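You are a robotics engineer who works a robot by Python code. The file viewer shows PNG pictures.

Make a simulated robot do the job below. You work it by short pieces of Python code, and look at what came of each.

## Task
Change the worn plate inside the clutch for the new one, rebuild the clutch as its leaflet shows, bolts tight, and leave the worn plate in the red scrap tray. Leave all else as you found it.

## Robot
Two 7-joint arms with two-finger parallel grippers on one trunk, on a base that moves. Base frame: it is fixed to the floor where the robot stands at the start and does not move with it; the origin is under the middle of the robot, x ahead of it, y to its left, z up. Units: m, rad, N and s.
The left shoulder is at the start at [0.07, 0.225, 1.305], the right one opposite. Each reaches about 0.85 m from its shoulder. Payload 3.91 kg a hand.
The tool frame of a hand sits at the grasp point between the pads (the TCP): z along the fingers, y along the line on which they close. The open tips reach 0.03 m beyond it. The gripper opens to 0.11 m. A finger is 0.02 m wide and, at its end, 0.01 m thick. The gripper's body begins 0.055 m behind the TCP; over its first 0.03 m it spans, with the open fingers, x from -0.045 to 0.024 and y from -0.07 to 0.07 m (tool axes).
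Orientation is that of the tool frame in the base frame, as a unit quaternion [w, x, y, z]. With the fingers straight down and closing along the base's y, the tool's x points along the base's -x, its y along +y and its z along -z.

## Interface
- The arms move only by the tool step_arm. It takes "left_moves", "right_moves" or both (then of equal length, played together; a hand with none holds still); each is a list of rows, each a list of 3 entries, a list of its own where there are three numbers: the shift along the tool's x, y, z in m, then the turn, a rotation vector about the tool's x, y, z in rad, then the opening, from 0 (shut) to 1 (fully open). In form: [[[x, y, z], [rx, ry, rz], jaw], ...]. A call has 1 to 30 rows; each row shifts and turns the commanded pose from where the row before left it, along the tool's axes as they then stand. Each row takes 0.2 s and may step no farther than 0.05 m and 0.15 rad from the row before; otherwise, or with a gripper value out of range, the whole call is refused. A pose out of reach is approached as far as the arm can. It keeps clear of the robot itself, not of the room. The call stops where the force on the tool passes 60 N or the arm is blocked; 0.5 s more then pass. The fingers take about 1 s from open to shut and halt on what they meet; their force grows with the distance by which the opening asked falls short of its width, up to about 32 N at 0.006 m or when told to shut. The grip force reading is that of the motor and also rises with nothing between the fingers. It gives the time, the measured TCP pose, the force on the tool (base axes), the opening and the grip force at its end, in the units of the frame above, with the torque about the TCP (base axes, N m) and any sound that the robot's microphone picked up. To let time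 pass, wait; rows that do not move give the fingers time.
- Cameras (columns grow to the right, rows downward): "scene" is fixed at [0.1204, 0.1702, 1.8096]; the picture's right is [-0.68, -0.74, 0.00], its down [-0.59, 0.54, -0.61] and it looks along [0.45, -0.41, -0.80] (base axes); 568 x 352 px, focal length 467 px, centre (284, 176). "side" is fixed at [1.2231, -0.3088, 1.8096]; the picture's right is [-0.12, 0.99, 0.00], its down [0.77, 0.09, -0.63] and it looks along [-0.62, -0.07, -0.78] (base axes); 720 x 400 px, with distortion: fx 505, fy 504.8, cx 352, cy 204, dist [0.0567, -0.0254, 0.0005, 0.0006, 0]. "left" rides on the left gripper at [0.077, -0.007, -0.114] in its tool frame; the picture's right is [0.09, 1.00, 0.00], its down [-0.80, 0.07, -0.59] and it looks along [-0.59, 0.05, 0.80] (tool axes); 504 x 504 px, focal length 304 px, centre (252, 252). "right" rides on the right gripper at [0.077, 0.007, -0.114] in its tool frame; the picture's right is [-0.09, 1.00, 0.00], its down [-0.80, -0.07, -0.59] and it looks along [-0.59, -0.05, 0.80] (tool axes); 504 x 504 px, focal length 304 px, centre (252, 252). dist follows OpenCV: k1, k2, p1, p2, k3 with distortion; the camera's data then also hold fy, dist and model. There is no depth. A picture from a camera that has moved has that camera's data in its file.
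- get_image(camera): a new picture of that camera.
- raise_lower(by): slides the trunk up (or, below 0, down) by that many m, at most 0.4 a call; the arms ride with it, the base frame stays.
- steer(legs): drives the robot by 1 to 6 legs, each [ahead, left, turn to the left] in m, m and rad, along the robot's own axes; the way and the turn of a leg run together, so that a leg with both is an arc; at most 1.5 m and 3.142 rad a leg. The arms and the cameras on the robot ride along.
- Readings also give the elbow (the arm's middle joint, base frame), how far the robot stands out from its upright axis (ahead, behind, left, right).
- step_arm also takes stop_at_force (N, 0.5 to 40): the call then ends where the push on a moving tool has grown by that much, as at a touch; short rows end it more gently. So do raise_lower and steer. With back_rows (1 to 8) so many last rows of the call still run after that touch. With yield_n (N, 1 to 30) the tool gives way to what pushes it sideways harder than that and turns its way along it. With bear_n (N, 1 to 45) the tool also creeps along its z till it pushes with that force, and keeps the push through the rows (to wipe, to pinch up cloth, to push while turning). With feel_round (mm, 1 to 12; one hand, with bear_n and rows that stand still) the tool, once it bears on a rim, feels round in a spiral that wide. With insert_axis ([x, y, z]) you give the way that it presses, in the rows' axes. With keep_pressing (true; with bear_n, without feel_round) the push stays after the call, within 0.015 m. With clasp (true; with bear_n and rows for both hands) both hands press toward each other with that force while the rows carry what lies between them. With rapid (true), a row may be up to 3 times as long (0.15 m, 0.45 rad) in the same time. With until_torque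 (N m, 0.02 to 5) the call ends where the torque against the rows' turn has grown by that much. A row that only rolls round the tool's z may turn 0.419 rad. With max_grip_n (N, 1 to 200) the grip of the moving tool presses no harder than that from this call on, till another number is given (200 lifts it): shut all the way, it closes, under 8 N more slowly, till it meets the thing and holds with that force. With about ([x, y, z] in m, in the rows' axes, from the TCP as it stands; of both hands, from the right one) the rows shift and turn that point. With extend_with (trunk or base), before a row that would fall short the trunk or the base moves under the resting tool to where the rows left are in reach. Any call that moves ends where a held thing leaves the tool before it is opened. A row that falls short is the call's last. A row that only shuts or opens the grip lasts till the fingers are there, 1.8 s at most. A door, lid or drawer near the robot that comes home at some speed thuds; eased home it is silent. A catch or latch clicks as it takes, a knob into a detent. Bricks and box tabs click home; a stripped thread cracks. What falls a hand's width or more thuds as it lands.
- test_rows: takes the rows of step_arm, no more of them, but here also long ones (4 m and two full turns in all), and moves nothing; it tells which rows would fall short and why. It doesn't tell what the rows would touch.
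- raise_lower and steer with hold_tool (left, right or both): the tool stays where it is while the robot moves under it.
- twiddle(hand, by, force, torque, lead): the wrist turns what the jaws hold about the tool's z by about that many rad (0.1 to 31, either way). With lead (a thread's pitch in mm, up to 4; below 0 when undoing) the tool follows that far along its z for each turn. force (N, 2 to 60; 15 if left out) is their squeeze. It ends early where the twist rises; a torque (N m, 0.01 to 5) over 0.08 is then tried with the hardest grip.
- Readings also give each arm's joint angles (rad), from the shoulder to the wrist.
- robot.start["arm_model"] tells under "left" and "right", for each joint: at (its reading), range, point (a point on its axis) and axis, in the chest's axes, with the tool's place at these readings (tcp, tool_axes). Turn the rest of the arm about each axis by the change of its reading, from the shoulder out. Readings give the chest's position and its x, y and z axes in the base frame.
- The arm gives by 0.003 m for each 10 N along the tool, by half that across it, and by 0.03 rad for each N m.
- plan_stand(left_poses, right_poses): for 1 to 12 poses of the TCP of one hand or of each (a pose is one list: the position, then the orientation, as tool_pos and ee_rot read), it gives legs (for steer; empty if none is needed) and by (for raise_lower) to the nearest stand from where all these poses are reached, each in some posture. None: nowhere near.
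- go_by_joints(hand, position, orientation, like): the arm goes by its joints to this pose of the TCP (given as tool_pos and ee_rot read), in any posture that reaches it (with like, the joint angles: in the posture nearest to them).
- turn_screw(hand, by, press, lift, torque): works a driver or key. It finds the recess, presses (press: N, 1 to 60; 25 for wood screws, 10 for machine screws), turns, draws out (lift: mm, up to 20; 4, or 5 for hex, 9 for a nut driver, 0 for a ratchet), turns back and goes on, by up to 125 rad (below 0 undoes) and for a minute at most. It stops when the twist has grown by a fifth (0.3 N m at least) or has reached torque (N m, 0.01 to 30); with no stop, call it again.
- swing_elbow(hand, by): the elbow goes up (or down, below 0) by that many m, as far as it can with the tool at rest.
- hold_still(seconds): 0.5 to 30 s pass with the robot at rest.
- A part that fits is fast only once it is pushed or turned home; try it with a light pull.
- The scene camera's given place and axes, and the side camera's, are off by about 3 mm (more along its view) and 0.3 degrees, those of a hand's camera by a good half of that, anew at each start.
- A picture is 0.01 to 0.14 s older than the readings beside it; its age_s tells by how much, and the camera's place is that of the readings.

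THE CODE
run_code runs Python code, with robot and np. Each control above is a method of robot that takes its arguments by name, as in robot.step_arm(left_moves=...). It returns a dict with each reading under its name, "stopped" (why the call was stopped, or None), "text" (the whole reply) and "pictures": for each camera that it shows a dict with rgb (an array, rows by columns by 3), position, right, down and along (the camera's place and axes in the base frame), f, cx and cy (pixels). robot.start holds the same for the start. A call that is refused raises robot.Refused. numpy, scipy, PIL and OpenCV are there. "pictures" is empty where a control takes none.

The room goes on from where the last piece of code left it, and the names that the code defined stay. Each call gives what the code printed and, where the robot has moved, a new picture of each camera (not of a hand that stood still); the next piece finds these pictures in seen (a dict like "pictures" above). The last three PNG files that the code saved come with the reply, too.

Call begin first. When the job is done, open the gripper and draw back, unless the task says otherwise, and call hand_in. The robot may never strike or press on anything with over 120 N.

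Request:
begin()

```text
The code runs in /workdir/runs/start0.
time: 0.0
left_tool_pos: [0.4445, -0.0186, 1.1943]
left_ee_rot: [0.0, -0.001, 1.0, 0.001]
left_force: [-0.7, -1.0, 0.5]
left_ft_torque: [0.01, 0.0, 0.03]
left_gripper_width: 0.11
left_finger_force: 0.1
left_joint angles: [2.583, 0.003, -2.281, 1.738, -0.7, 0.892, -2.943]
left_elbow: [0.2434, 0.2083, 1.5544]
right_tool_pos: [0.2818, -0.401, 1.1727]
right_ee_rot: [-0.001, -0.001, 1.0, 0.001]
right_force: [0.1, 0.4, 0.3]
right_ft_torque: [0.0, 0.0, 0.03]
right_gripper_width: 0.1101
right_finger_force: 0.0
right_joint angles: [0.571, 2.192, -0.342, 2.349, -1.398, 0.574, 2.115]
right_elbow: [-0.0036, -0.4713, 1.4604]
trunk travel left (down, up): [-0.8, 0.14]
robot x, y, heading: [-0.0019, 0.0006, 0.001]
stands out: [0.491, 0.265, 0.289, 0.555]
chest position: [0.0034, -0.0024, 1.3059]
chest axes: [[1.0, 0.0, -0.0027], [0.0, 1.0, 0.0019], [0.0027, -0.0019, 1.0]]
at 0 s; pictures: scene, right, left, side
```

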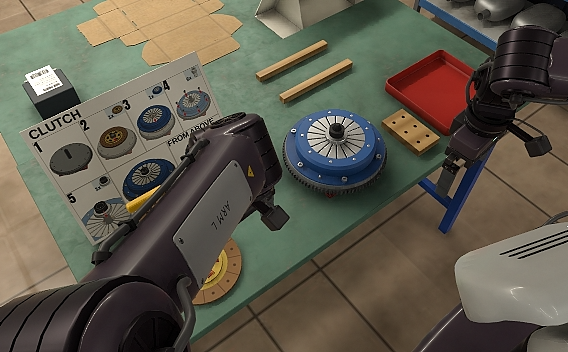

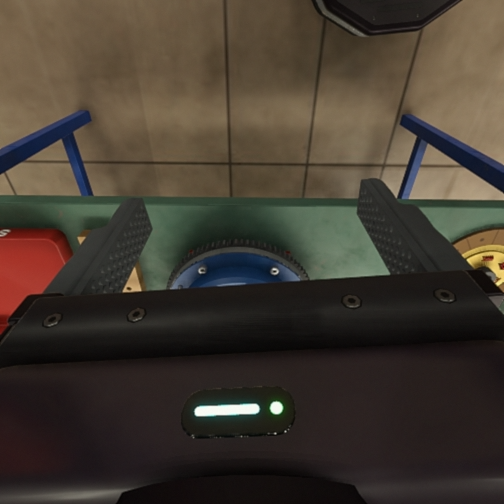

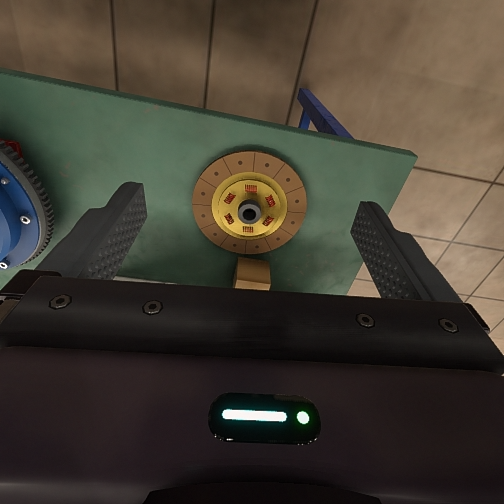

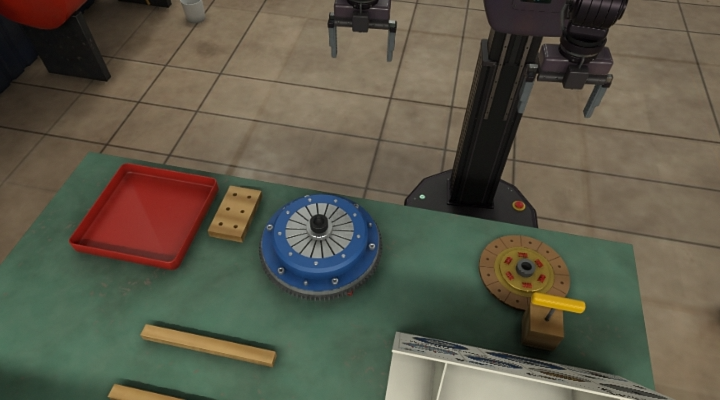

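```python
from PIL import Image
import cv2
print(robot.start.keys())
for k,v in robot.start.items():
    if k not in('pictures','text'): print(k,v)
P=robot.start['pictures']
for k,p in P.items():
    print(k,{a:b for a,b in p.items() if a!='rgb'})
def crop(p,box,s,name):
    im=Image.fromarray(p['rgb'] if isinstance(p,dict) else p).crop(box)
    im=im.resize((int(im.width*s),int(im.height*s)),Image.BICUBIC); im.save(name)
crop(P['scene'],(0,40,260,260),4,'a.png')
crop(P['scene'],(240,20,500,220),4,'b.png')
crop(P['side'],(180,160,620,400),3,'c.png')
```

```text
dict_keys(['stopped', 'text', 'time', 'left_tool_pos', 'left_ee_rot', 'left_force', 'left_ft_torque', 'left_gripper_width', 'left_finger_force', 'left_joint angles', 'left_elbow', 'right_tool_pos', 'right_ee_rot', 'right_force', 'right_ft_torque', 'right_gripper_width', 'right_finger_force', 'right_joint angles', 'right_elbow', 'trunk travel left (down, up)', 'robot x, y, heading', 'stands out', 'chest position', 'chest axes', 'pictures', 'arm_model'])
stopped None
time 0.0
left_tool_pos [0.4445, -0.0186, 1.1943]
left_ee_rot [0.0, -0.001, 1.0, 0.001]
left_force [-0.7, -1.0, 0.5]
left_ft_torque [0.01, 0.0, 0.03]
left_gripper_width 0.11
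left_finger_force 0.1
left_joint angles [2.583, 0.003, -2.281, 1.738, -0.7, 0.892, -2.943]
left_elbow [0.2434, 0.2083, 1.5544]
right_tool_pos [0.2818, -0.401, 1.1727]
right_ee_rot [-0.001, -0.001, 1.0, 0.001]
right_force [0.1, 0.4, 0.3]
right_ft_torque [0.0, 0.0, 0.03]
right_gripper_width 0.1101
right_finger_force 0.0
right_joint angles [0.571, 2.192, -0.342, 2.349, -1.398, 0.574, 2.115]
right_elbow [-0.0036, -0.4713, 1.4604]
trunk travel left (down, up) [-0.8, 0.14]
robot x, y, heading [-0.0019, 0.0006, 0.001]
stands out [0.491, 0.265, 0.289, 0.555]
chest position [0.0034, -0.0024, 1.3059]
chest axes [[1.0, 0.0, -0.0027], [0.0, 1.0, 0.0019], [0.0027, -0.0019, 1.0]]
arm_model {'left': {'at': [2.58361, 0.00419, -2.28045, 1.73922, -0.69935, 0.89151, -2.94332], 'range': [[-1.15192, 2.96706], [-0.40143, 2.56563], [-2.56563, 2.56563], [0.03491, 2.51327], [-1.46608, 1.46608], [-2.00713, 2.00713], [-3.00197, 3.00197]], 'point': [[0.0665, 0.1575, 0.0001], [0.0665, 0.2275, -0.0001], [0.1139, 0.228, 0.0764], [0.2358, 0.2141, 0.2481], [0.3789, -0.002, 0.1278], [0.4363, -0.0136, 0.0809], [0.4365, -0.0137, 0.0259]], 'axis': [[0.0, -1.0, 0.0019], [-0.8498, 0.001, 0.5272], [-0.5272, -0.0058, -0.8497], [0.6432, 0.6507, -0.4035], [-0.6128, 0.1215, -0.7808], [0.1967, 0.9805, -0.0018], [-0.0041, 0.0026, 1.0]], 'slides': [False, False, False, False, False, False, False], 'tcp': [0.437, -0.0141, -0.1091], 'tool_axes': [[-1.0, -0.0002, -0.0041], [-0.0002, 1.0, -0.0026], [0.0041, -0.0026, -1.0]]}, 'right': {'at': [0.57125, 2.19178, -0.34156, 2.34852, -1.39801, 0.57509, 2.11586], 'range': [[-1.15192, 2.96706], [-0.40143, 2.56563], [-2.56563, 2.56563], [0.03491, 2.51327], [-1.46608, 1.46608], [-2.00713, 2.00713], [-3.00197, 3.00197]], 'point': [[0.0665, -0.1525, 0.0007], [0.0665, -0.2225, 0.0008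], [0.0381, -0.2956, 0.0449], [-0.0095, -0.4701, 0.1535], [0.2531, -0.3614, 0.124], [0.2745, -0.3965, 0.0612], [0.2747, -0.3967, 0.0062]], 'axis': [[0.0, -1.0, 0.0019], [-0.8397, -0.001, -0.543], [-0.3159, -0.8124, 0.4902], [-0.1348, 0.5498, 0.8243], [0.4339, -0.7152, 0.5479], [0.8544, 0.5196, 0.0016], [0.0039, -0.0033, -1.0]], 'slides': [False, False, False, False, False, False, False], 'tcp': [0.2753, -0.3971, -0.1288], 'tool_axes': [[-1.0, -0.0013, -0.0039], [-0.0013, 1.0, -0.0033], [0.0039, -0.0033, -1.0]]}}
scene {'position': array([0.1204, 0.1702, 1.8096]), 'right': array([-0.6759, -0.737 ,  0.    ]), 'down': array([-0.5865,  0.5378, -0.6057]), 'along': array([ 0.4464, -0.4093, -0.7957]), 'f': 466.9, 'cx': 284.0, 'cy': 176.0, 'age_s': 0.069}
right {'position': array([ 0.2057, -0.3948,  1.2877]), 'right': array([8.500e-02, 9.963e-01, 8.000e-04]), 'down': array([ 0.803, -0.069,  0.592]), 'along': array([ 0.5899, -0.0496, -0.806 ]), 'f': 303.6, 'cx': 252.0, 'cy': 252.0, 'age_s': 0.045}
left {'position': array([ 0.3652, -0.0248,  1.3072]), 'right': array([-0.0886,  0.9961,  0.0023]), 'down': array([0.8023, 0.07  , 0.5928]), 'along': array([ 0.5904,  0.0543, -0.8054]), 'f': 303.6, 'cx': 252.0, 'cy': 252.0, 'age_s': 0.022}
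side {'position': array([ 1.2231, -0.3088,  1.8096]), 'right': array([-0.1187,  0.9929,  0.    ]), 'down': array([ 0.7736,  0.0925, -0.6269]), 'along': array([-0.6225, -0.0744, -0.7791]), 'f': 505.0, 'cx': 352.0, 'cy': 204.0, 'fy': 504.8, 'dist': array([ 0.0567, -0.0254,  0.0005,  0.0006,  0.    ]), 'model': 'radial', 'age_s': 0.088}
at 0 s; pictures: a.png, b.png, c.png
```

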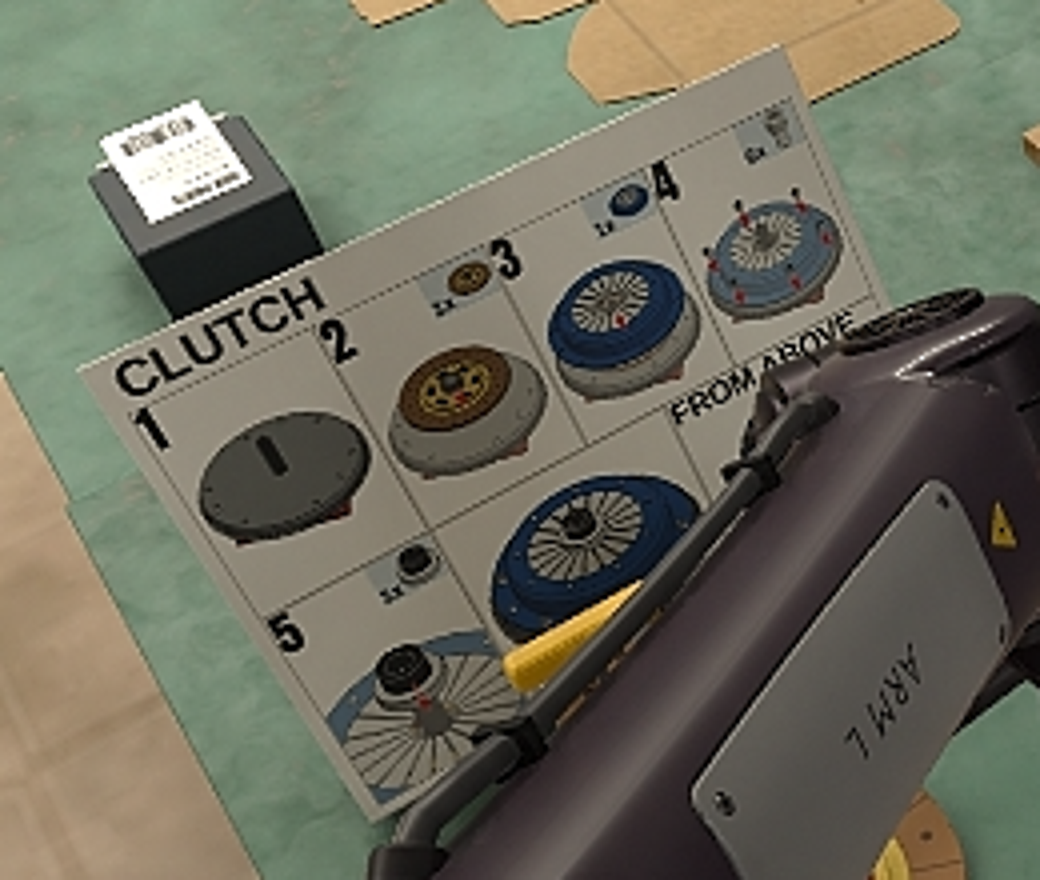

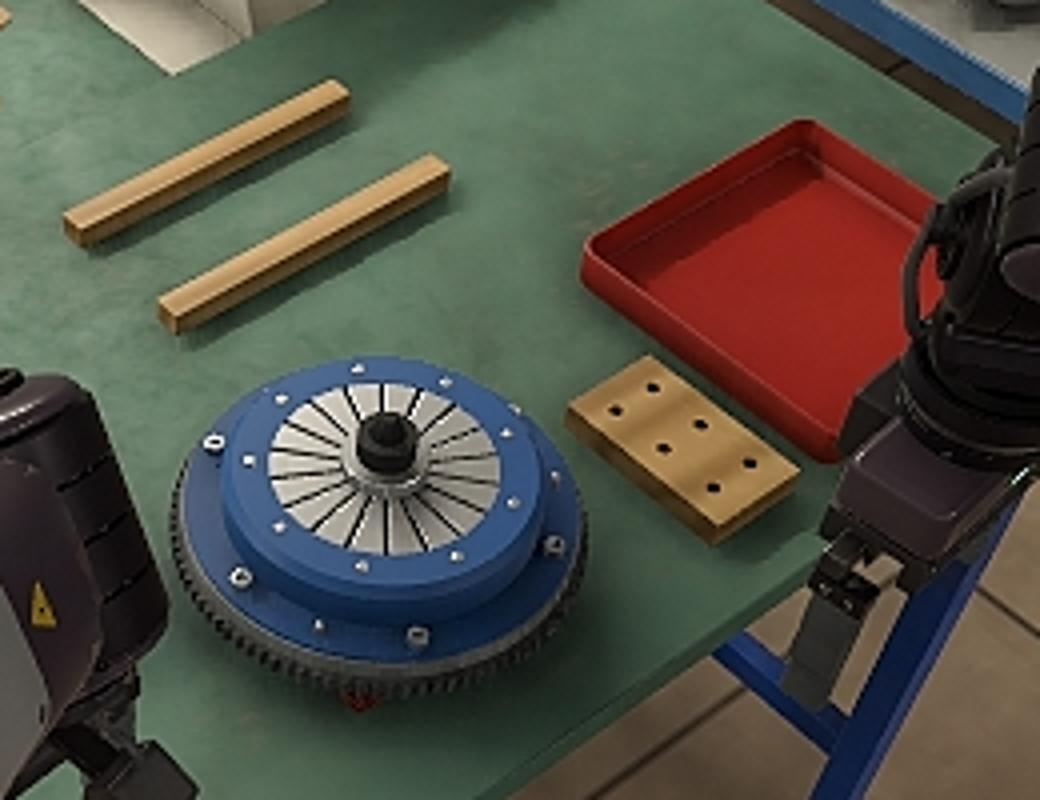

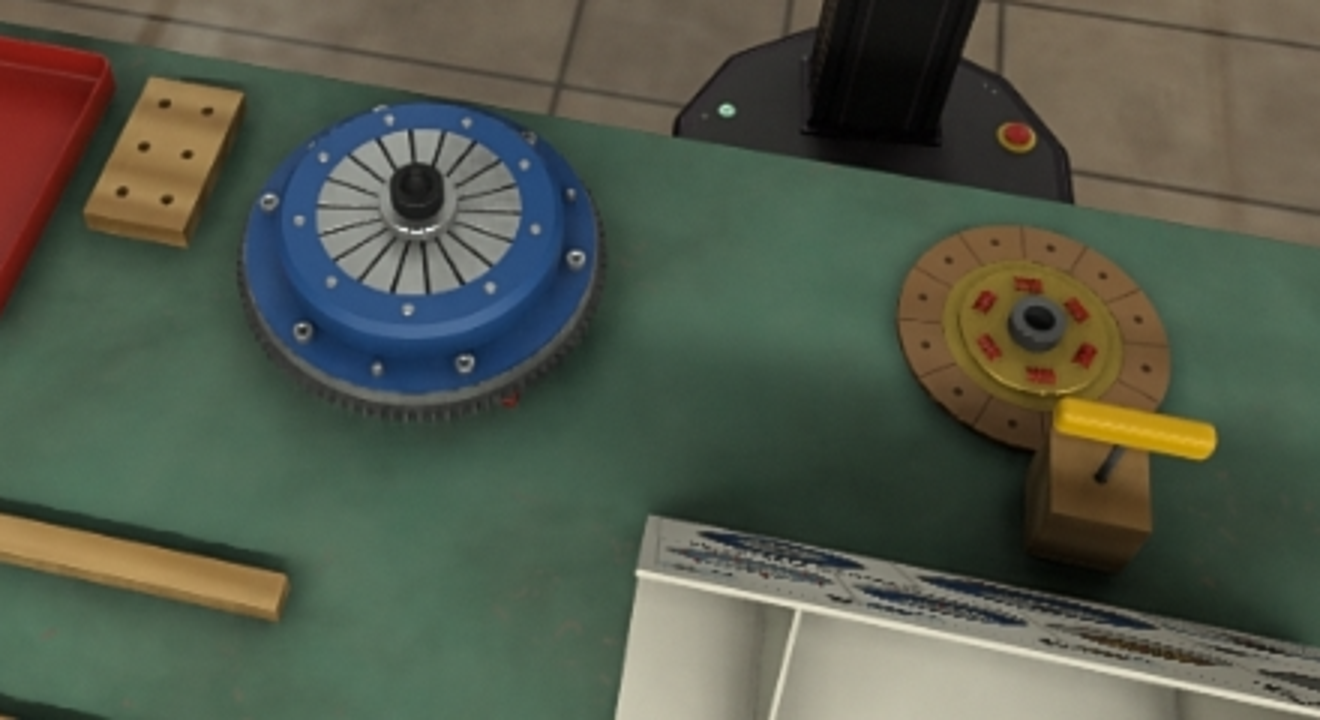

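```python
from scipy.spatial.transform import Rotation as Rot
np.set_printoptions(precision=4,suppress=True,linewidth=150)
def camR(p):
    return np.array([p['right'],p['down'],p['along']],float)
def Kd(p):
    K=np.array([[p['f'],0,p['cx']],[0,p.get('fy',p['f']),p['cy']],[0,0,1.]])
    return K,np.array(p.get('dist',np.zeros(5)),float)
def ray(p,u,v):
    K,d=Kd(p)
    n=cv2.undistortPoints(np.array([[[u,v]]],float),K,d)[0,0]
    r=camR(p).T@np.array([n[0],n[1],1.]); return np.array(p['position'],float),r/np.linalg.norm(r)
def proj(p,X):
    X=np.atleast_2d(np.array(X,float)); K,d=Kd(p)
    c=(X-p['position'])@camR(p).T
    uv,_=cv2.projectPoints(c,np.zeros(3),np.zeros(3),K,d); return uv[:,0].squeeze()
def atz(p,u,v,z):
    o,r=ray(p,u,v); return o+r*(z-o[2])/r[2]
def tri(obs):
    A=np.zeros((3,3));b=np.zeros(3);R=[]
    for p,u,v in obs:
        o,r=ray(p,u,v);M=np.eye(3)-np.outer(r,r);A+=M;b+=M@o;R.append((M,o))
    X=np.linalg.solve(A,b); return X,[round(float(np.linalg.norm(M@(X-o))),4) for M,o in R]
S0,D0=P['scene'],P['side']
sb=lambda x,y:(S0,240+x/4,20+y/4)
dc=lambda x,y:(D0,180+x/3,160+y/3)
print('shaft top',tri([sb(387,425),dc(416,178)]))
print('block holes')
for a,b in [((653,387),(122,191)),((615,411),(167,200)),((700,424),(144,147)),((663,448),(187,154)),((750,463),(164,104)),((713,487),(207,111))]:
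    print(tri([sb(*a),dc(*b)]))
print('bolts')
for a,b in [((213,441),(464,363)),((240,577),(575,259)),((417,636),(530,137)),((554,544),(381,109)),((516,408),(269,202))]:
    print(tri([sb(*a),dc(*b)]))
print('plate',tri([(P['left'],249,211),dc(1038,318)]))
print('bar end', tri([sb(167,308),dc(280,585)]))
```

```text
shaft top (array([ 0.6099, -0.4514,  0.9822]), [0.0005, 0.0005])
block holes
(array([ 0.5714, -0.6903,  0.8788]), [0.0013, 0.0013])
(array([ 0.5751, -0.6543,  0.8776]), [0.001, 0.001])
(array([ 0.5275, -0.6857,  0.8789]), [0.0016, 0.0016])
(array([ 0.5306, -0.6503,  0.8787]), [0.0011, 0.0011])
(array([ 0.4828, -0.6819,  0.8786]), [0.0017, 0.0017])
(array([ 0.4861, -0.646 ,  0.879 ]), [0.0017, 0.0017])
bolts
(array([ 0.7133, -0.4053,  0.9196]), [0.0005, 0.0005])
(array([ 0.6204, -0.3398,  0.9192]), [0.0012, 0.0012])
(array([ 0.5156, -0.3843,  0.9213]), [0.0019, 0.0019])
(array([ 0.5054, -0.4981,  0.9244]), [0.0004, 0.0004])
(array([ 0.5985, -0.5659,  0.9233]), [0.0031, 0.0031])
plate (array([ 0.6013, -0.0072,  0.8746]), [0.0005, 0.0005])
bar end (array([ 0.8612, -0.502 ,  0.8738]), [0.0015, 0.0015])
at 0 s; pictures: none, as the robot has not moved
```

```python
sa=lambda x,y:(S0,x/4,40+y/4)
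print('leaf top right',tri([sa(780,45),dc(637,572)]))
X,_=tri([sa(780,45),dc(637,572)])
print('leaf top left',atz(*sa(78,368),X[2]))
print('leaf bot right',atz(*dc(650,516),0.853),'bot left',atz(*sa(373,820),0.853))
print('key handle end',tri([sa(515,670),dc(1210,442)]))
ST=dict(robot.start)
JAW={'left':1.0,'right':1.0}
def upd(r):
    global ST
    for k,v in r.items():
        if k!='pictures': ST[k]=v
    return r
def q2R(q): return Rot.from_quat([q[1],q[2],q[3],q[0]]).as_matrix()
def R2q(R):
    q=Rot.from_matrix(R).as_quat(); return [q[3],q[0],q[1],q[2]]
def pose(h): return np.array(ST[h+'_tool_pos'],float),q2R(ST[h+'_ee_rot'])
RD=np.diag([-1.,1,-1])
def Rz(a): return Rot.from_rotvec([0,0,a]).as_matrix()
def Ry(a): return Rot.from_rotvec([0,a,0]).as_matrix()
def Rx(a): return Rot.from_rotvec([a,0,0]).as_matrix()
def down(yawdeg=0,pitchdeg=0): return Rz(np.radians(yawdeg))@Ry(-np.radians(pitchdeg))@RD
def mkrows(p0,R0,p1,R1,jaw,step=0.03,rstep=0.12,nmin=1):
    p1=np.array(p1,float)
    rv=Rot.from_matrix(R0.T@R1).as_rotvec()
    n=max(nmin,int(np.ceil(max(np.linalg.norm(p1-p0)/step,np.linalg.norm(rv)/rstep))))
    rows=[];R=R0.copy()
    for i in range(n):
        rows.append([(R.T@(p1-p0)/n).tolist(),(rv/n).tolist(),float(jaw)])
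        R=R@Rot.from_rotvec(rv/n).as_matrix()
    return rows
def show(h,r=None):
    p,R=pose(h)
    e=Rot.from_matrix(R@RD.T)
    print(h,'t',ST['time'],'pos',p,'z',R[:,2],'yaw %.1f'%np.degrees(np.arctan2(-R[1,0],-R[0,0])),'F',ST[h+'_force'],'T',ST[h+'_ft_torque'],'w',ST[h+'_gripper_width'],'g',ST[h+'_finger_force'],'stop',ST['stopped'])
def move(h,p1=None,R1=None,jaw=None,step=0.03,rstep=0.12,nmin=1,quiet=False,**kw):
    p0,R0=pose(h)
    if p1 is None: p1=p0
    if R1 is None: R1=R0
    if jaw is not None: JAW[h]=jaw
    rows=mkrows(p0,R0,p1,R1,JAW[h],step,rstep,nmin)
    for i in range(0,len(rows),30):
        r=upd(robot.step_arm(**{h+'_moves':rows[i:i+30]},**kw))
        if r['stopped']: break
    if not quiet: show(h)
    return r
def test(h,p1,R1):
    p0,R0=pose(h)
    r=robot.test_rows(**{h+'_moves':mkrows(p0,R0,p1,R1,JAW[h],0.05,0.15)[:30]}); print(r['text']); return r
def img(c):
    r=robot.get_image(camera=c); upd(r); return r['pictures'][c]
test('left',[0.58,-0.03,1.2],down(0,50))
```

```text
leaf top right (array([ 0.9266, -0.2852,  1.1113]), [0.001, 0.001])
leaf top left [0.9567 0.13   1.1113]
leaf bot right [ 0.7765 -0.2717  0.853 ] bot left [0.8075 0.1392 0.853 ]
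key handle end (array([0.747 , 0.0468, 0.9822]), [0.0036, 0.0036])
every row is in reach
at 0 s; pictures: scene, side
```

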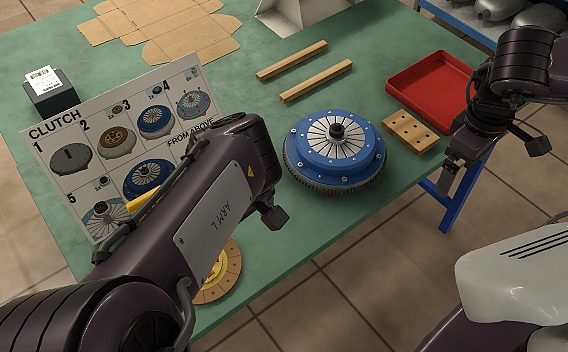

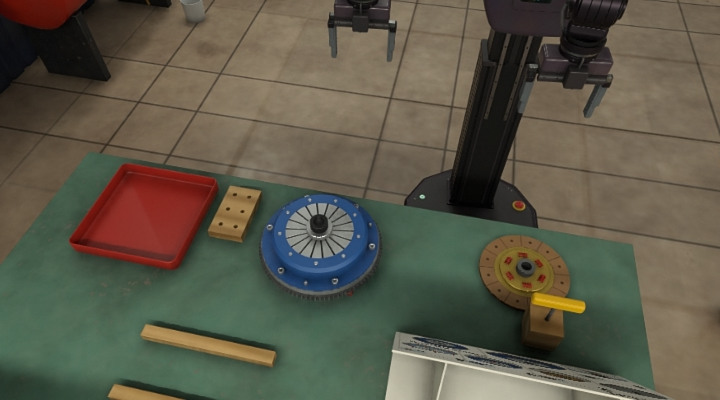

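```python
test('left',[0.68,-0.05,1.14],down(-4,43))
r=move('left',[0.68,-0.05,1.14],down(-4,43))
p=img('left'); crop(p,(0,0,504,300),3,'a.png')
```

```text
left hand would fall short: row 6 (row 6: joint 3, 7 at its end (1 is at the shoulder); short by 0.032 m and 0.087 rad; another posture of the arm reaches the last pose; with extend_with the robot looks for a place from which the rows are in reach)
left t 2.9 pos [ 0.6453 -0.0455  1.1456] z [ 0.6005 -0.0386 -0.7987] yaw -2.9 F [-0.1, 0.3, 0.0] T [-0.02, 0.01, -0.04] w 0.11 g 0.1 stop None
at 3 s; pictures: scene, left, side, a.png
```

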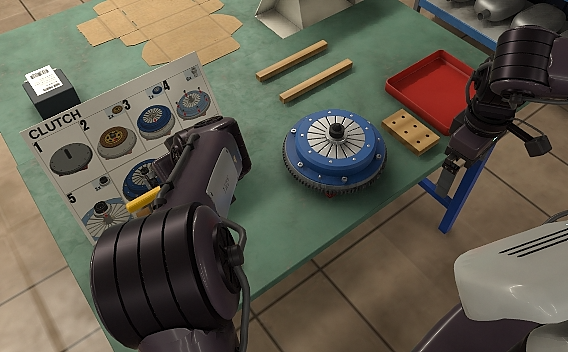

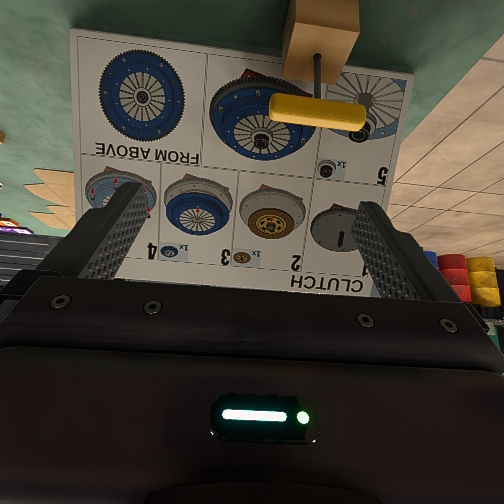

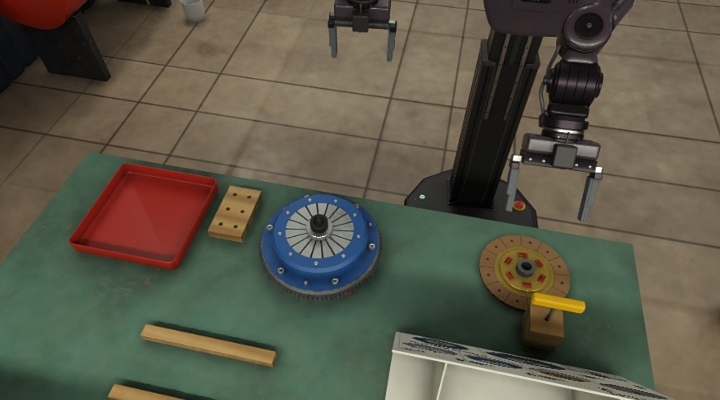

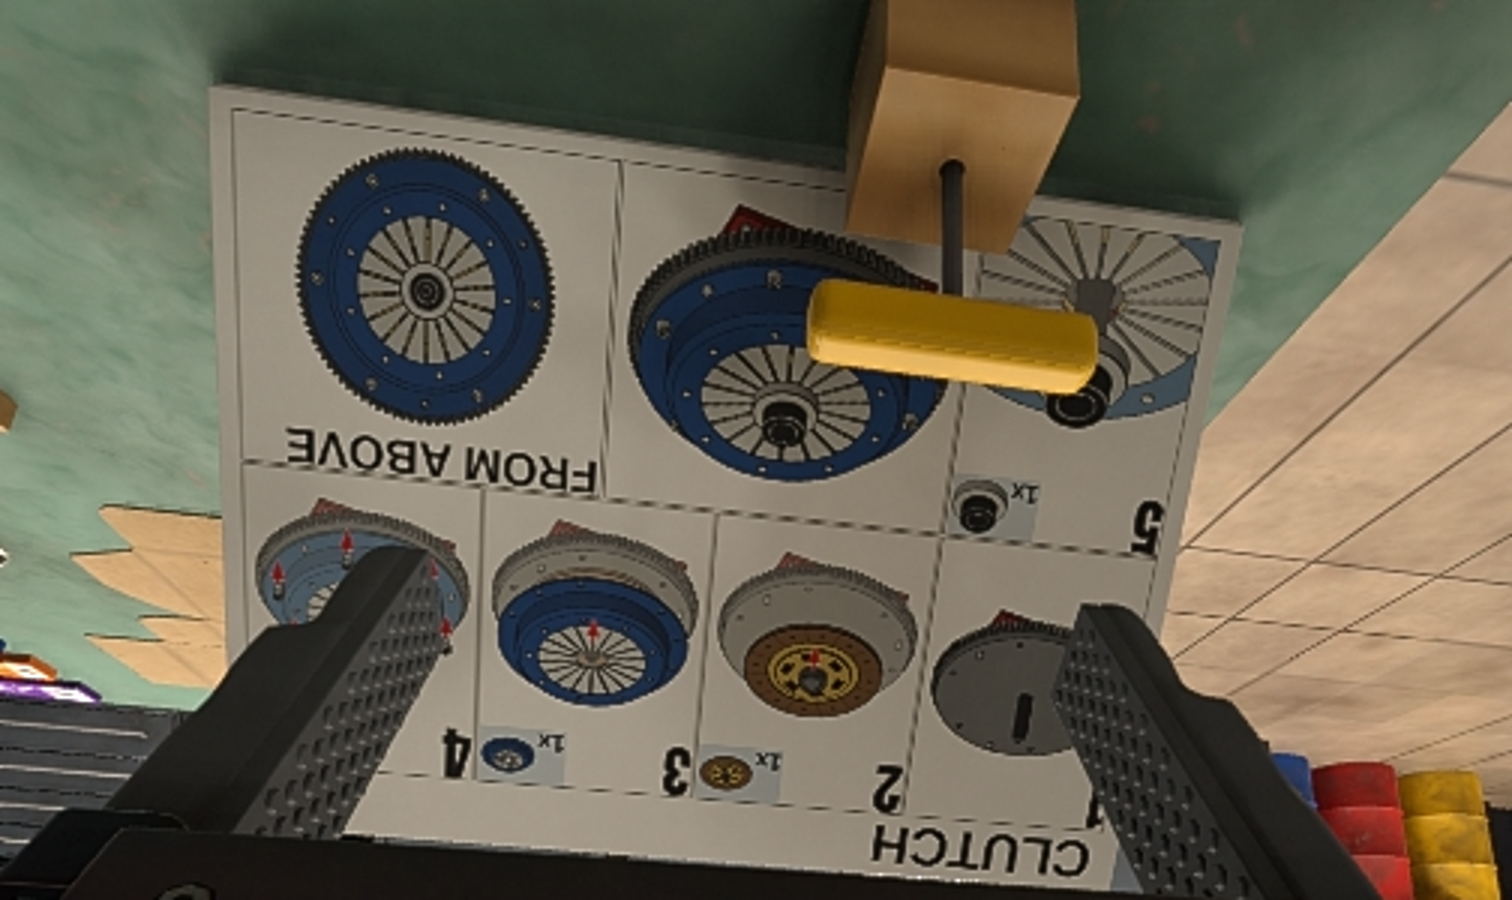

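```python
AM=robot.start['arm_model']
def chest():
    return np.array(ST['chest position'],float),np.array(ST['chest axes'],float).T
def fk(h,q,full=False):
    m=AM[h];R=np.eye(3);t=np.zeros(3);pts=[];axs=[]
    for i in range(7):
        a=np.array(m['axis'][i]);a=a/np.linalg.norm(a);p=np.array(m['point'][i])
        pts.append(R@p+t);axs.append(R@a)
        Ri=Rot.from_rotvec(a*(q[i]-m['at'][i])).as_matrix()
        t=t+R@(p-Ri@p);R=R@Ri
    P=R@np.array(m['tcp'])+t;Rt=R@np.array(m['tool_axes']).T
    if full: return P,Rt,np.array(pts),np.array(axs)
    return P,Rt
def fkw(h,q):
    c,C=chest();P,R,pts,ax=fk(h,q,True);return c+C@P,C@R,c+pts@C.T
for h in('left','right'):
    print(fkw(h,ST[h+'_joint angles']),pose(h),ST[h+'_joint angles'])
def ik(h,p,R,q0,ch=None,it=80,center=0.02):
    c,C=ch if ch is not None else chest()
    p=C.T@(np.array(p)-c);R=C.T@R
    rg=np.array(AM[h]['range']);q=np.clip(np.array(q0,float),rg[:,0],rg[:,1]);mid=rg.mean(1);hw=(rg[:,1]-rg[:,0])/2
    for k in range(it):
        P,Rt,pts,ax=fk(h,q,True)
        e=np.r_[p-P,0.3*Rot.from_matrix(R@Rt.T).as_rotvec()]
        J=np.vstack([np.cross(ax,P-pts).T,0.3*ax.T])
        Ji=J.T@np.linalg.inv(J@J.T+1e-4*np.eye(6))
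        g=-((q-mid)/hw)**5/hw*center*10 if k<it-10 else np.zeros(7)
        dq=Ji@e+(np.eye(7)-Ji@J)@g
        dq*=min(1,0.4/max(1e-9,abs(dq).max()))
        q=np.clip(q+dq,rg[:,0],rg[:,1])
    return q,np.linalg.norm(e),np.minimum(q-rg[:,0],rg[:,1]-q).min()
def iks(h,p,R,ch=None,n=12,seed=0):
    rng=np.random.default_rng(seed);rg=np.array(AM[h]['range']);out=[]
    for i in range(n):
        q0=ST[h+'_joint angles'] if i==0 else rng.uniform(rg[:,0],rg[:,1])
        q,e,m=ik(h,p,R,q0,ch)
        if e<1e-3 and not any(np.abs(q-o[0]).max()<0.3 for o in out): out.append((q,m))
    return sorted(out,key=lambda o:-o[1])
for q,m in iks('left',[0.72,-0.1,1.12],down(-4,45)): print(q,m,fkw('left',q)[2][3])
```

```text
(array([ 0.6427, -0.0436,  1.1487]), array([[-0.7956,  0.0575,  0.6031],
       [ 0.0402,  0.9983, -0.0421],
       [-0.6045, -0.0093, -0.7966]]), array([[ 0.0713,  0.1549,  1.3052],
       [ 0.0713,  0.2249,  1.3052],
       [ 0.1338,  0.2019,  1.3656],
       [ 0.2895,  0.1376,  1.4928],
       [ 0.4696, -0.0292,  1.3464],
       [ 0.5282, -0.0355,  1.3001],
       [ 0.5614, -0.0378,  1.2562]])) (array([ 0.6453, -0.0455,  1.1456]), array([[-0.7978,  0.055 ,  0.6005],
       [ 0.0398,  0.9985, -0.0386],
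       [-0.6017, -0.0069, -0.7987]])) [2.339, -0.258, -2.552, 1.395, -0.534, 0.257, -3.007]
(array([ 0.2791, -0.3985,  1.1746]), array([[-1.    , -0.0019,  0.0003],
       [-0.0019,  1.    ,  0.0009],
       [-0.0003,  0.0009, -1.    ]]), array([[ 0.0713, -0.1551,  1.3052],
       [ 0.0713, -0.2251,  1.3051],
       [ 0.0429, -0.2983,  1.3491],
       [-0.0047, -0.473 ,  1.4574],
       [ 0.2577, -0.3638,  1.4275],
       [ 0.279 , -0.3987,  1.3646],
       [ 0.279 , -0.3987,  1.3096]])) (array([ 0.2816, -0.4006,  1.1729]), array([[-1.   , -0.002, -0.002],
       [-0.002,  1.   ,  0.004],
       [ 0.002,  0.004, -1.   ]])) [0.574, 2.192, -0.342, 2.351, -1.398, 0.578, 2.117]
[ 0.9817 -0.2886 -0.6633  0.9427  0.1914 -1.2386  0.4758] 0.11279487437334357 [0.3162 0.1276 1.1603]
at 3 s; pictures: none, as the robot has not moved
```

```python
r=move('left',[0.5,0.1,1.22],down(0,20))
print(ST['left_joint angles'])
for q,m in iks('left',[0.5,0.15,1.22],down(0,30),n=25): print(q,m,fkw('left',q)[2][3])
for q,m in iks('right',[0.5,-0.3,1.1],down(0,0),n=25): print(q,m,fkw('right',q)[2][3])
```

```text
left t 4.9 pos [0.5367 0.0623 1.2002] z [ 0.4161 -0.0112 -0.9092] yaw -0.9 F [-0.2, -0.6, -0.7] T [0.02, 0.03, 0.0] w 0.11 g 0.0 stop None
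[2.721, 0.047, -2.56, 1.88, -0.499, 0.454, -3.012]
[ 2.3773  0.7088 -1.9848  2.0709 -1.2709  0.0805  2.9006] 0.10141740874807725 [0.2427 0.4067 1.4722]
[-0.6456  2.4793  1.0152  2.0853 -1.1594  0.1302  2.9327] 0.06928330118490456 [0.2282 0.3964 1.4958]
[ 2.1988  0.8382 -2.27    1.6951 -1.3165  0.3756  2.3309] 0.14958403610176596 [ 0.2501 -0.4376  1.4191]
[-0.7782  2.4168  0.6037  1.7359 -1.1072  0.4949  2.4158] 0.14879378917817476 [ 0.2457 -0.4152  1.4587]
[ 2.2975 -0.3954  2.3973  1.7609  0.9609  0.5599 -2.8296] 0.006072725806368473 [ 0.2916 -0.1217  1.4814]
at 5 s; pictures: scene, left, side
```

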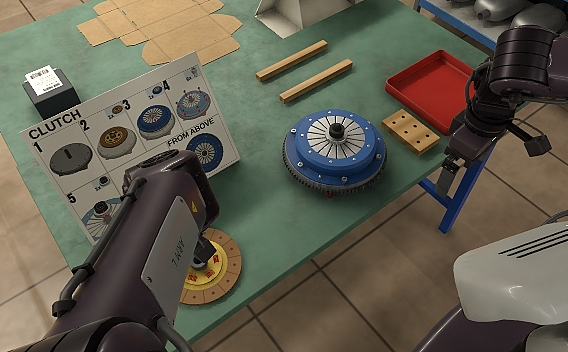

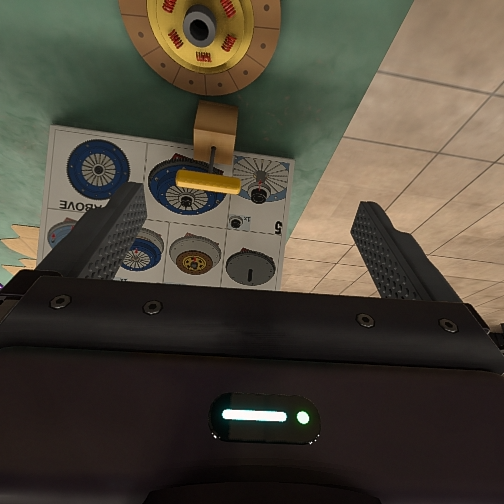

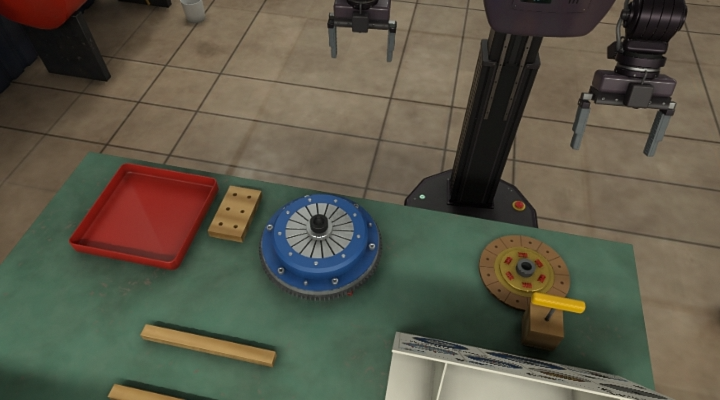

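```python
import time
def rv2R(a,t):
    x,y,z=a;K=np.array([[0,-z,y],[z,0,-x],[-y,x,0]]);return np.eye(3)+np.sin(t)*K+(1-np.cos(t))*K@K
AMn={h:(np.array(m['axis'])/np.linalg.norm(m['axis'],axis=1)[:,None],np.array(m['point']),np.array(m['at']),np.array(m['tcp']),np.array(m['tool_axes']).T) for h,m in AM.items()}
def fk(h,q,full=False):
    A,Pt,at,tcp,TA=AMn[h];R=np.eye(3);t=np.zeros(3);pts=np.zeros((7,3));axs=np.zeros((7,3))
    for i in range(7):
        pts[i]=R@Pt[i]+t;axs[i]=R@A[i]
        Ri=rv2R(A[i],q[i]-at[i]);t=t+R@(Pt[i]-Ri@Pt[i]);R=R@Ri
    if full: return R@tcp+t,R@TA,pts,axs
    return R@tcp+t,R@TA
print(fk('right',np.zeros(7),True))
t=time.time()
for H in (1.305,1.44):
  ch=(np.array([0,0,H]),np.eye(3))
  for x in (0.35,0.45,0.55,0.65):
    for z in (0.93,1.1):
      s=iks('right',[x,-0.1,z],down(0,0),ch=ch,n=5)
      print(H,x,z,[(np.round(q,2).tolist(),round(m,2)) for q,m in s[:2]])
print(time.time()-t)
```

```text
(array([ 0.0689, -0.224 , -0.8493]), array([[-1.    ,  0.0001,  0.0028],
       [ 0.0001,  1.    , -0.0018],
       [-0.0028, -0.0018, -1.    ]]), array([[ 0.0665, -0.1525,  0.0007],
       [ 0.0665, -0.2225,  0.0008],
       [ 0.0668, -0.2227, -0.0892],
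       [ 0.0873, -0.2231, -0.2991],
       [ 0.0681, -0.2236, -0.5842],
       [ 0.0683, -0.2237, -0.6593],
       [ 0.0685, -0.2238, -0.7143]]), array([[ 0.    , -1.    ,  0.0019],
       [-1.    ,  0.    , -0.0028],
       [ 0.0029, -0.0019, -1.    ],
       [-0.    , -1.    ,  0.0019],
       [-1.    ,  0.0001, -0.0029],
       [-0.0001, -1.    ,  0.0018],
       [ 0.0028, -0.0018, -1.    ]]))
1.305 0.35 0.93 []
1.305 0.35 1.1 []
1.305 0.45 0.93 []
1.305 0.45 1.1 []
1.305 0.55 0.93 []
1.305 0.55 1.1 []
1.305 0.65 0.93 [([1.47, -0.24, 2.47, 0.36, 1.03, 0.79, -1.97], np.float64(0.09))]
1.305 0.65 1.1 [([1.87, -0.29, 2.55, 0.6, 1.27, 0.88, -1.88], np.float64(0.02))]
1.44 0.35 0.93 []
1.44 0.35 1.1 []
1.44 0.45 0.93 []
1.44 0.45 1.1 []
1.44 0.55 0.93 []
1.44 0.55 1.1 []
1.44 0.65 0.93 []
1.44 0.65 1.1 [([1.54, -0.27, 2.38, 0.4, 1.16, 0.72, -1.87], np.float64(0.14))]
4.387368440628052
at 5 s; pictures: none, as the robot has not moved
```

```python
QN=np.array([0.3,0.3,0,1.3,0,-1.5,0])
print(fk('right',QN))
for H in (1.305,1.44):
  ch=(np.array([0,0,H]),np.eye(3))
  for x in (0.3,0.4,0.5,0.6,0.7):
    for z in (0.93,1.1):
      q,e,m=ik('right',[x,-0.1,z],down(0,0),QN,ch=ch)
      print(H,x,z,np.round(q,2),round(e,4),round(m,2))
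```

```text
(array([ 0.5471, -0.4011, -0.4511]), array([[-0.9921,  0.088 ,  0.0896],
       [ 0.0584,  0.9548, -0.2914],
       [-0.1112, -0.2839, -0.9524]]))
1.305 0.3 0.93 [-0.25  0.25 -0.55  2.26  0.21 -1.92  0.39] 0.0 0.09
1.305 0.3 1.1 [ 0.18 -0.   -0.51  2.51  0.1  -2.01  0.46] 0.2391 0.0
1.305 0.4 0.93 [ 0.02  0.09 -0.46  1.97  0.25 -1.96  0.22] 0.0 0.05
1.305 0.4 1.1 [ 0.35 -0.07 -0.37  2.17  0.08 -2.01  0.32] 0.1849 0.0
1.305 0.5 0.93 [ 0.29 -0.02 -0.37  1.61  0.27 -1.9   0.1 ] 0.0 0.1
1.305 0.5 1.1 [ 0.55 -0.1  -0.28  1.78  0.09 -2.01  0.23] 0.1211 0.0
1.305 0.6 0.93 [ 0.61 -0.13 -0.22  1.14  0.14 -1.76  0.11] 0.0 0.25
1.305 0.6 1.1 [ 0.81 -0.13 -0.23  1.32  0.16 -2.01  0.12] 0.0474 0.0
1.305 0.7 0.93 [ 1.27 -0.19 -0.06  0.03  0.   -1.3   0.19] 0.0131 0.0
1.305 0.7 1.1 [ 1.23 -0.18 -0.06  0.56  0.01 -1.8   0.19] 0.0 0.2
1.44 0.3 0.93 [-0.35  0.18 -0.49  1.91  0.14 -1.53  0.38] 0.0 0.48
1.44 0.3 1.1 [-0.21  0.23 -0.55  2.32  0.19 -2.01  0.41] 0.0098 0.0
1.44 0.4 0.93 [-0.08  0.03 -0.37  1.65  0.11 -1.57  0.26] 0.0 0.43
1.44 0.4 1.1 [ 0.06  0.08 -0.44  2.03  0.21 -2.01  0.25] 0.0175 0.0
1.44 0.5 0.93 [ 0.23 -0.07 -0.27  1.29 -0.01 -1.53  0.29] 0.0 0.34
1.44 0.5 1.1 [ 0.34 -0.01 -0.38  1.66  0.28 -2.    0.1 ] 0.0 0.01
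1.44 0.6 0.93 [ 0.66 -0.1  -0.2   0.68 -0.21 -1.35  0.43] 0.0 0.3
1.44 0.6 1.1 [ 0.63 -0.12 -0.25  1.2   0.21 -1.85  0.07] 0.0 0.16
1.44 0.7 0.93 [ 0.86 -0.16 -0.12  0.43  0.01 -1.28  0.18] 0.0587 0.24
1.44 0.7 1.1 [ 1.27 -0.18 -0.05  0.12  0.   -1.39  0.19] 0.001 0.09
at 5 s; pictures: none, as the robot has not moved
```

```python
r=upd(robot.raise_lower(by=0.13)); print(r['stopped'],ST['chest position'],ST['trunk travel left (down, up)'])
q,e,m=ik('left',[0.52,0.22,1.25],down(0,40),QN);print(q,e,m)
try:
    r=upd(robot.go_by_joints(hand='left',position=[0.52,0.22,1.25],orientation=R2q(down(0,40)),like=q.tolist()));print(r['text'])
except robot.Refused as ex: print('refused',ex)
```

```text
None [0.0038, -0.0017, 1.4343] [-0.93, 0.01]
[ 0.1869  0.1202 -0.1262  2.2292  0.3009 -1.7127 -0.1292] 2.436186206016902e-16 0.28411771410618547
time: 13.6
left_tool_pos: [0.5205, 0.2221, 1.2496]
left_ee_rot: [0.341, 0.001, 0.94, 0.001]
left_force: [0.0, 0.7, -0.1]
left_ft_torque: [0.01, -0.01, 0.01]
left_gripper_width: 0.11
left_finger_force: 0.1
left_joint angles: [1.435, 1.084, -1.297, 2.159, -1.354, -0.567, 2.525]
left_elbow: [0.2266, 0.4808, 1.4202]
right_tool_pos: [0.282, -0.4002, 1.3038]
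right_ee_rot: [-0.001, -0.001, 1.0, 0.001]
right_force: [0.1, 0.1, 0.4]
right_ft_torque: [-0.02, 0.03, -0.04]
right_gripper_width: 0.1101
right_finger_force: 0.0
right_joint angles: [0.571, 2.194, -0.346, 2.346, -1.396, 0.576, 2.112]
right_elbow: [-0.0038, -0.4707, 1.5868]
trunk travel left (down, up): [-0.93, 0.01]
robot x, y, heading: [-0.0019, 0.0006, 0.001]
stands out: [0.548, 0.265, 0.551, 0.553]
chest position: [0.0047, -0.0, 1.4342]
chest axes: [[1.0, 0.0, -0.0027], [0.0, 1.0, 0.0003], [0.0027, -0.0003, 1.0]]
at 14 s; pictures: scene, right, left, side
```

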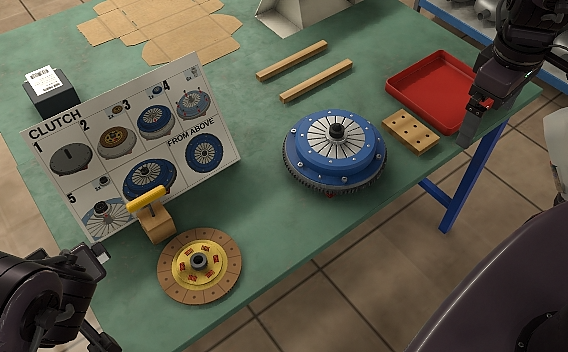

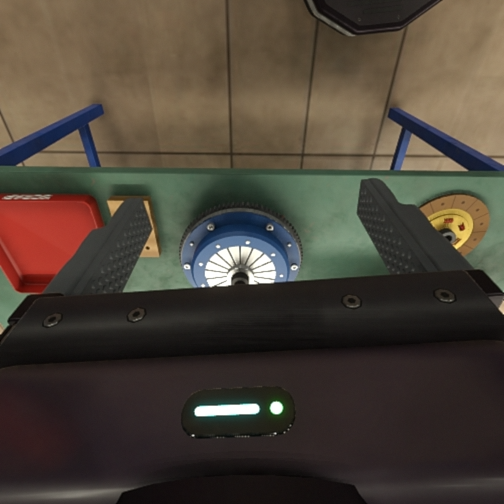

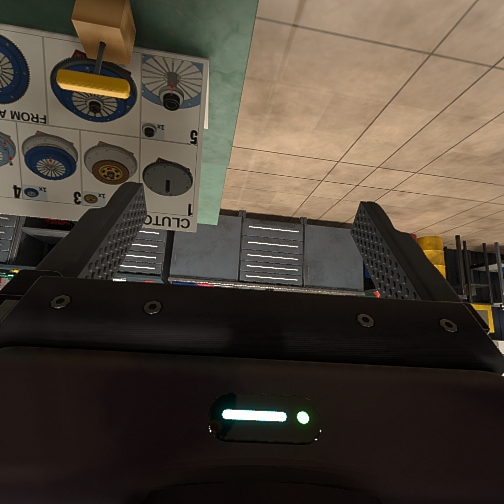

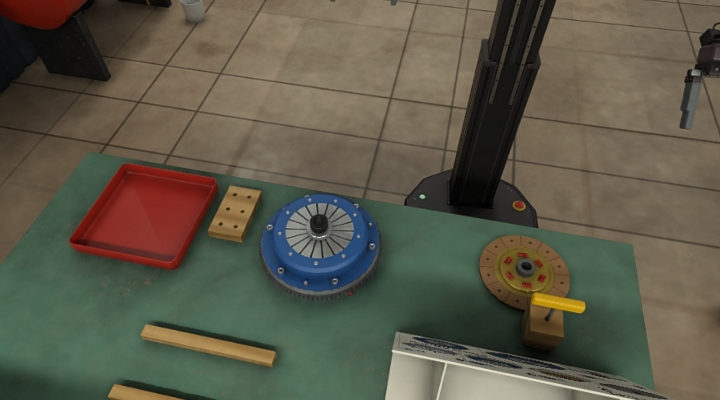

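```python
S1=seen['scene'];D1=seen['side'];R1p=seen['right']
print(fkw('left',ST['left_joint angles'])[:2],pose('left'))
r=upd(robot.swing_elbow(hand='left',by=-0.3));print(r['stopped'],ST['left_joint angles'],ST['left_elbow'],ST['left_tool_pos'])
print(r['text'][:300])
crop(S1,(0,40,260,320),4,'a.png')
```

```text
(array([0.5182, 0.2232, 1.2498]), array([[-0.7658,  0.0026,  0.6431],
       [ 0.0021,  1.    , -0.0016],
       [-0.6431,  0.0001, -0.7658]])) (array([0.5205, 0.2221, 1.2496]), array([[-0.7674,  0.0012,  0.6412],
       [ 0.0026,  1.    ,  0.0012],
       [-0.6412,  0.0026, -0.7674]]))
None [1.222, 1.042, -1.038, 2.147, -1.459, -0.616, 2.494] [0.23, 0.4761, 1.3854] [0.5204, 0.222, 1.2492]
time: 14.5
left_tool_pos: [0.5204, 0.222, 1.2492]
left_ee_rot: [0.341, 0.003, 0.94, 0.0]
left_force: [1.0, 0.3, -0.6]
left_ft_torque: [-0.02, -0.01, -0.01]
left_gripper_width: 0.11
left_finger_force: 0.0
left_joint angles: [1.222, 1.042, -1.038, 2.147, -1.459, -0.616, 2.494]
left_elbow: [0.23, 0.476
at 14 s; pictures: scene, side, a.png
```

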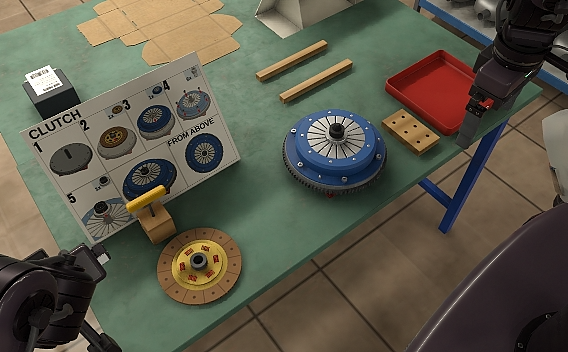

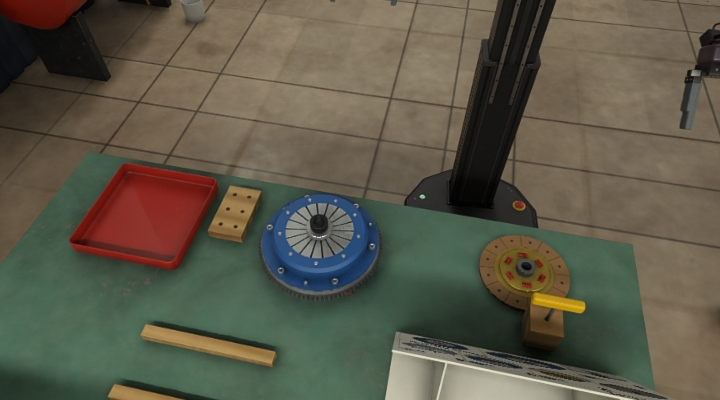

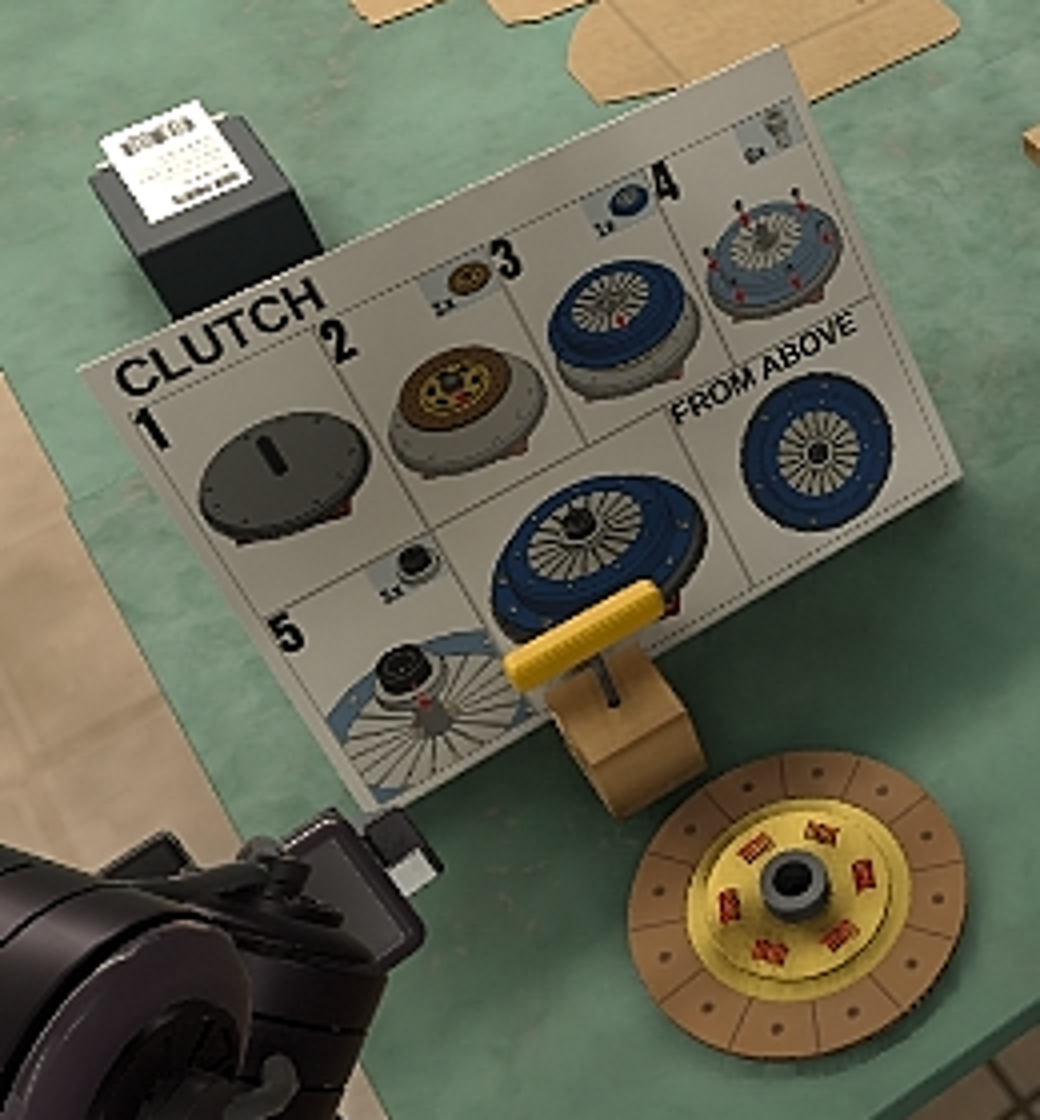

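```python
t=test('left',[0.70,-0.02,1.17],down(-15,45))
t=test('left',[0.74,0.0,1.15],down(-15,45))
t=test('left',[0.76,-0.1,1.15],down(-25,45))
```

```text
every row is in reach
every row is in reach
every row is in reach
at 14 s; pictures: scene, side
```

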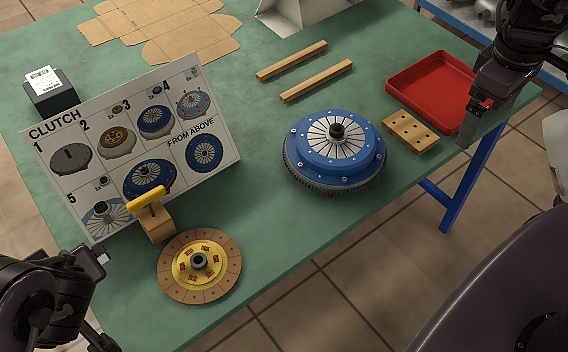

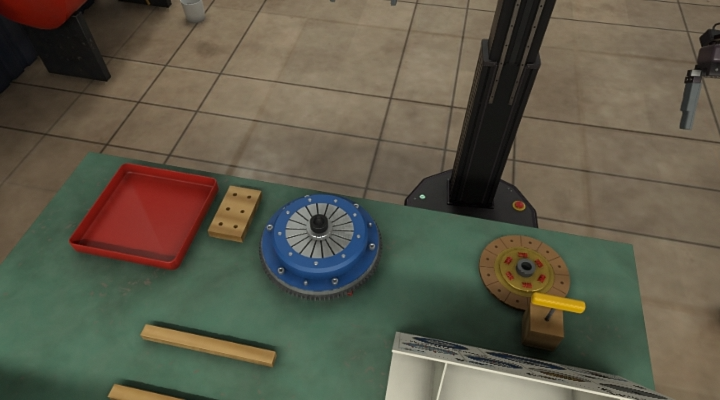

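```python
r=move('left',[0.76,0.0,1.16],down(-10,45)); La=img('left'); print(ST['left_joint angles'])
r=move('left',[0.78,-0.12,1.15],down(-15,45)); Lb=img('left'); print(ST['left_joint angles'])
def rect(p,O,U,V,w,h):
    u,v=np.meshgrid(np.linspace(0,1,w),np.linspace(0,1,h))
    X=O+u[...,None]*U+v[...,None]*V
    c=(X-p['position'])@camR(p).T
    K,d=Kd(p);x=c[...,0]/c[...,2];y=c[...,1]/c[...,2];r2=x*x+y*y
    k=1+d[0]*r2+d[1]*r2*r2
    xd=x*k+2*d[2]*x*y+d[3]*(r2+2*x*x);yd=y*k+d[2]*(r2+2*y*y)+2*d[3]*x*y
    return cv2.remap(p['rgb'],(K[0,0]*xd+K[0,2]).astype('f4'),(K[1,1]*yd+K[1,2]).astype('f4'),cv2.INTER_CUBIC)
O=np.array([0.9567,0.13,1.1113]);U=np.array([0.9266,-0.2852,1.1113])-O;V=np.array([0.8075,0.1392,0.853])-O
g=lambda a:(255*np.clip(a/200.,0,1)**0.8).astype('u1')
Image.fromarray(g(rect(La,O,U,V,1400,1000))).save('a.png')
Image.fromarray(g(rect(Lb,O,U,V,1400,1000))).save('b.png')
```

```text
left t 17.3 pos [ 0.762  -0.0027  1.1613] z [ 0.6994 -0.1194 -0.7047] yaw -9.9 F [-0.2, -0.3, -0.2] T [0.02, 0.0, 0.03] w 0.11 g 0.1 stop None
[1.361, 0.113, -1.456, 0.836, -0.705, -0.527, 1.801]
left t 18.6 pos [ 0.7783 -0.0807  1.1532] z [ 0.6868 -0.1612 -0.7087] yaw -13.2 F [0.1, -0.1, -0.2] T [-0.03, 0.01, -0.02] w 0.11 g 0.0 stop None
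[1.375, -0.356, -1.344, 0.12, -0.581, -0.358, 1.484]
at 19 s; pictures: scene, left, side, a.png, b.png
```

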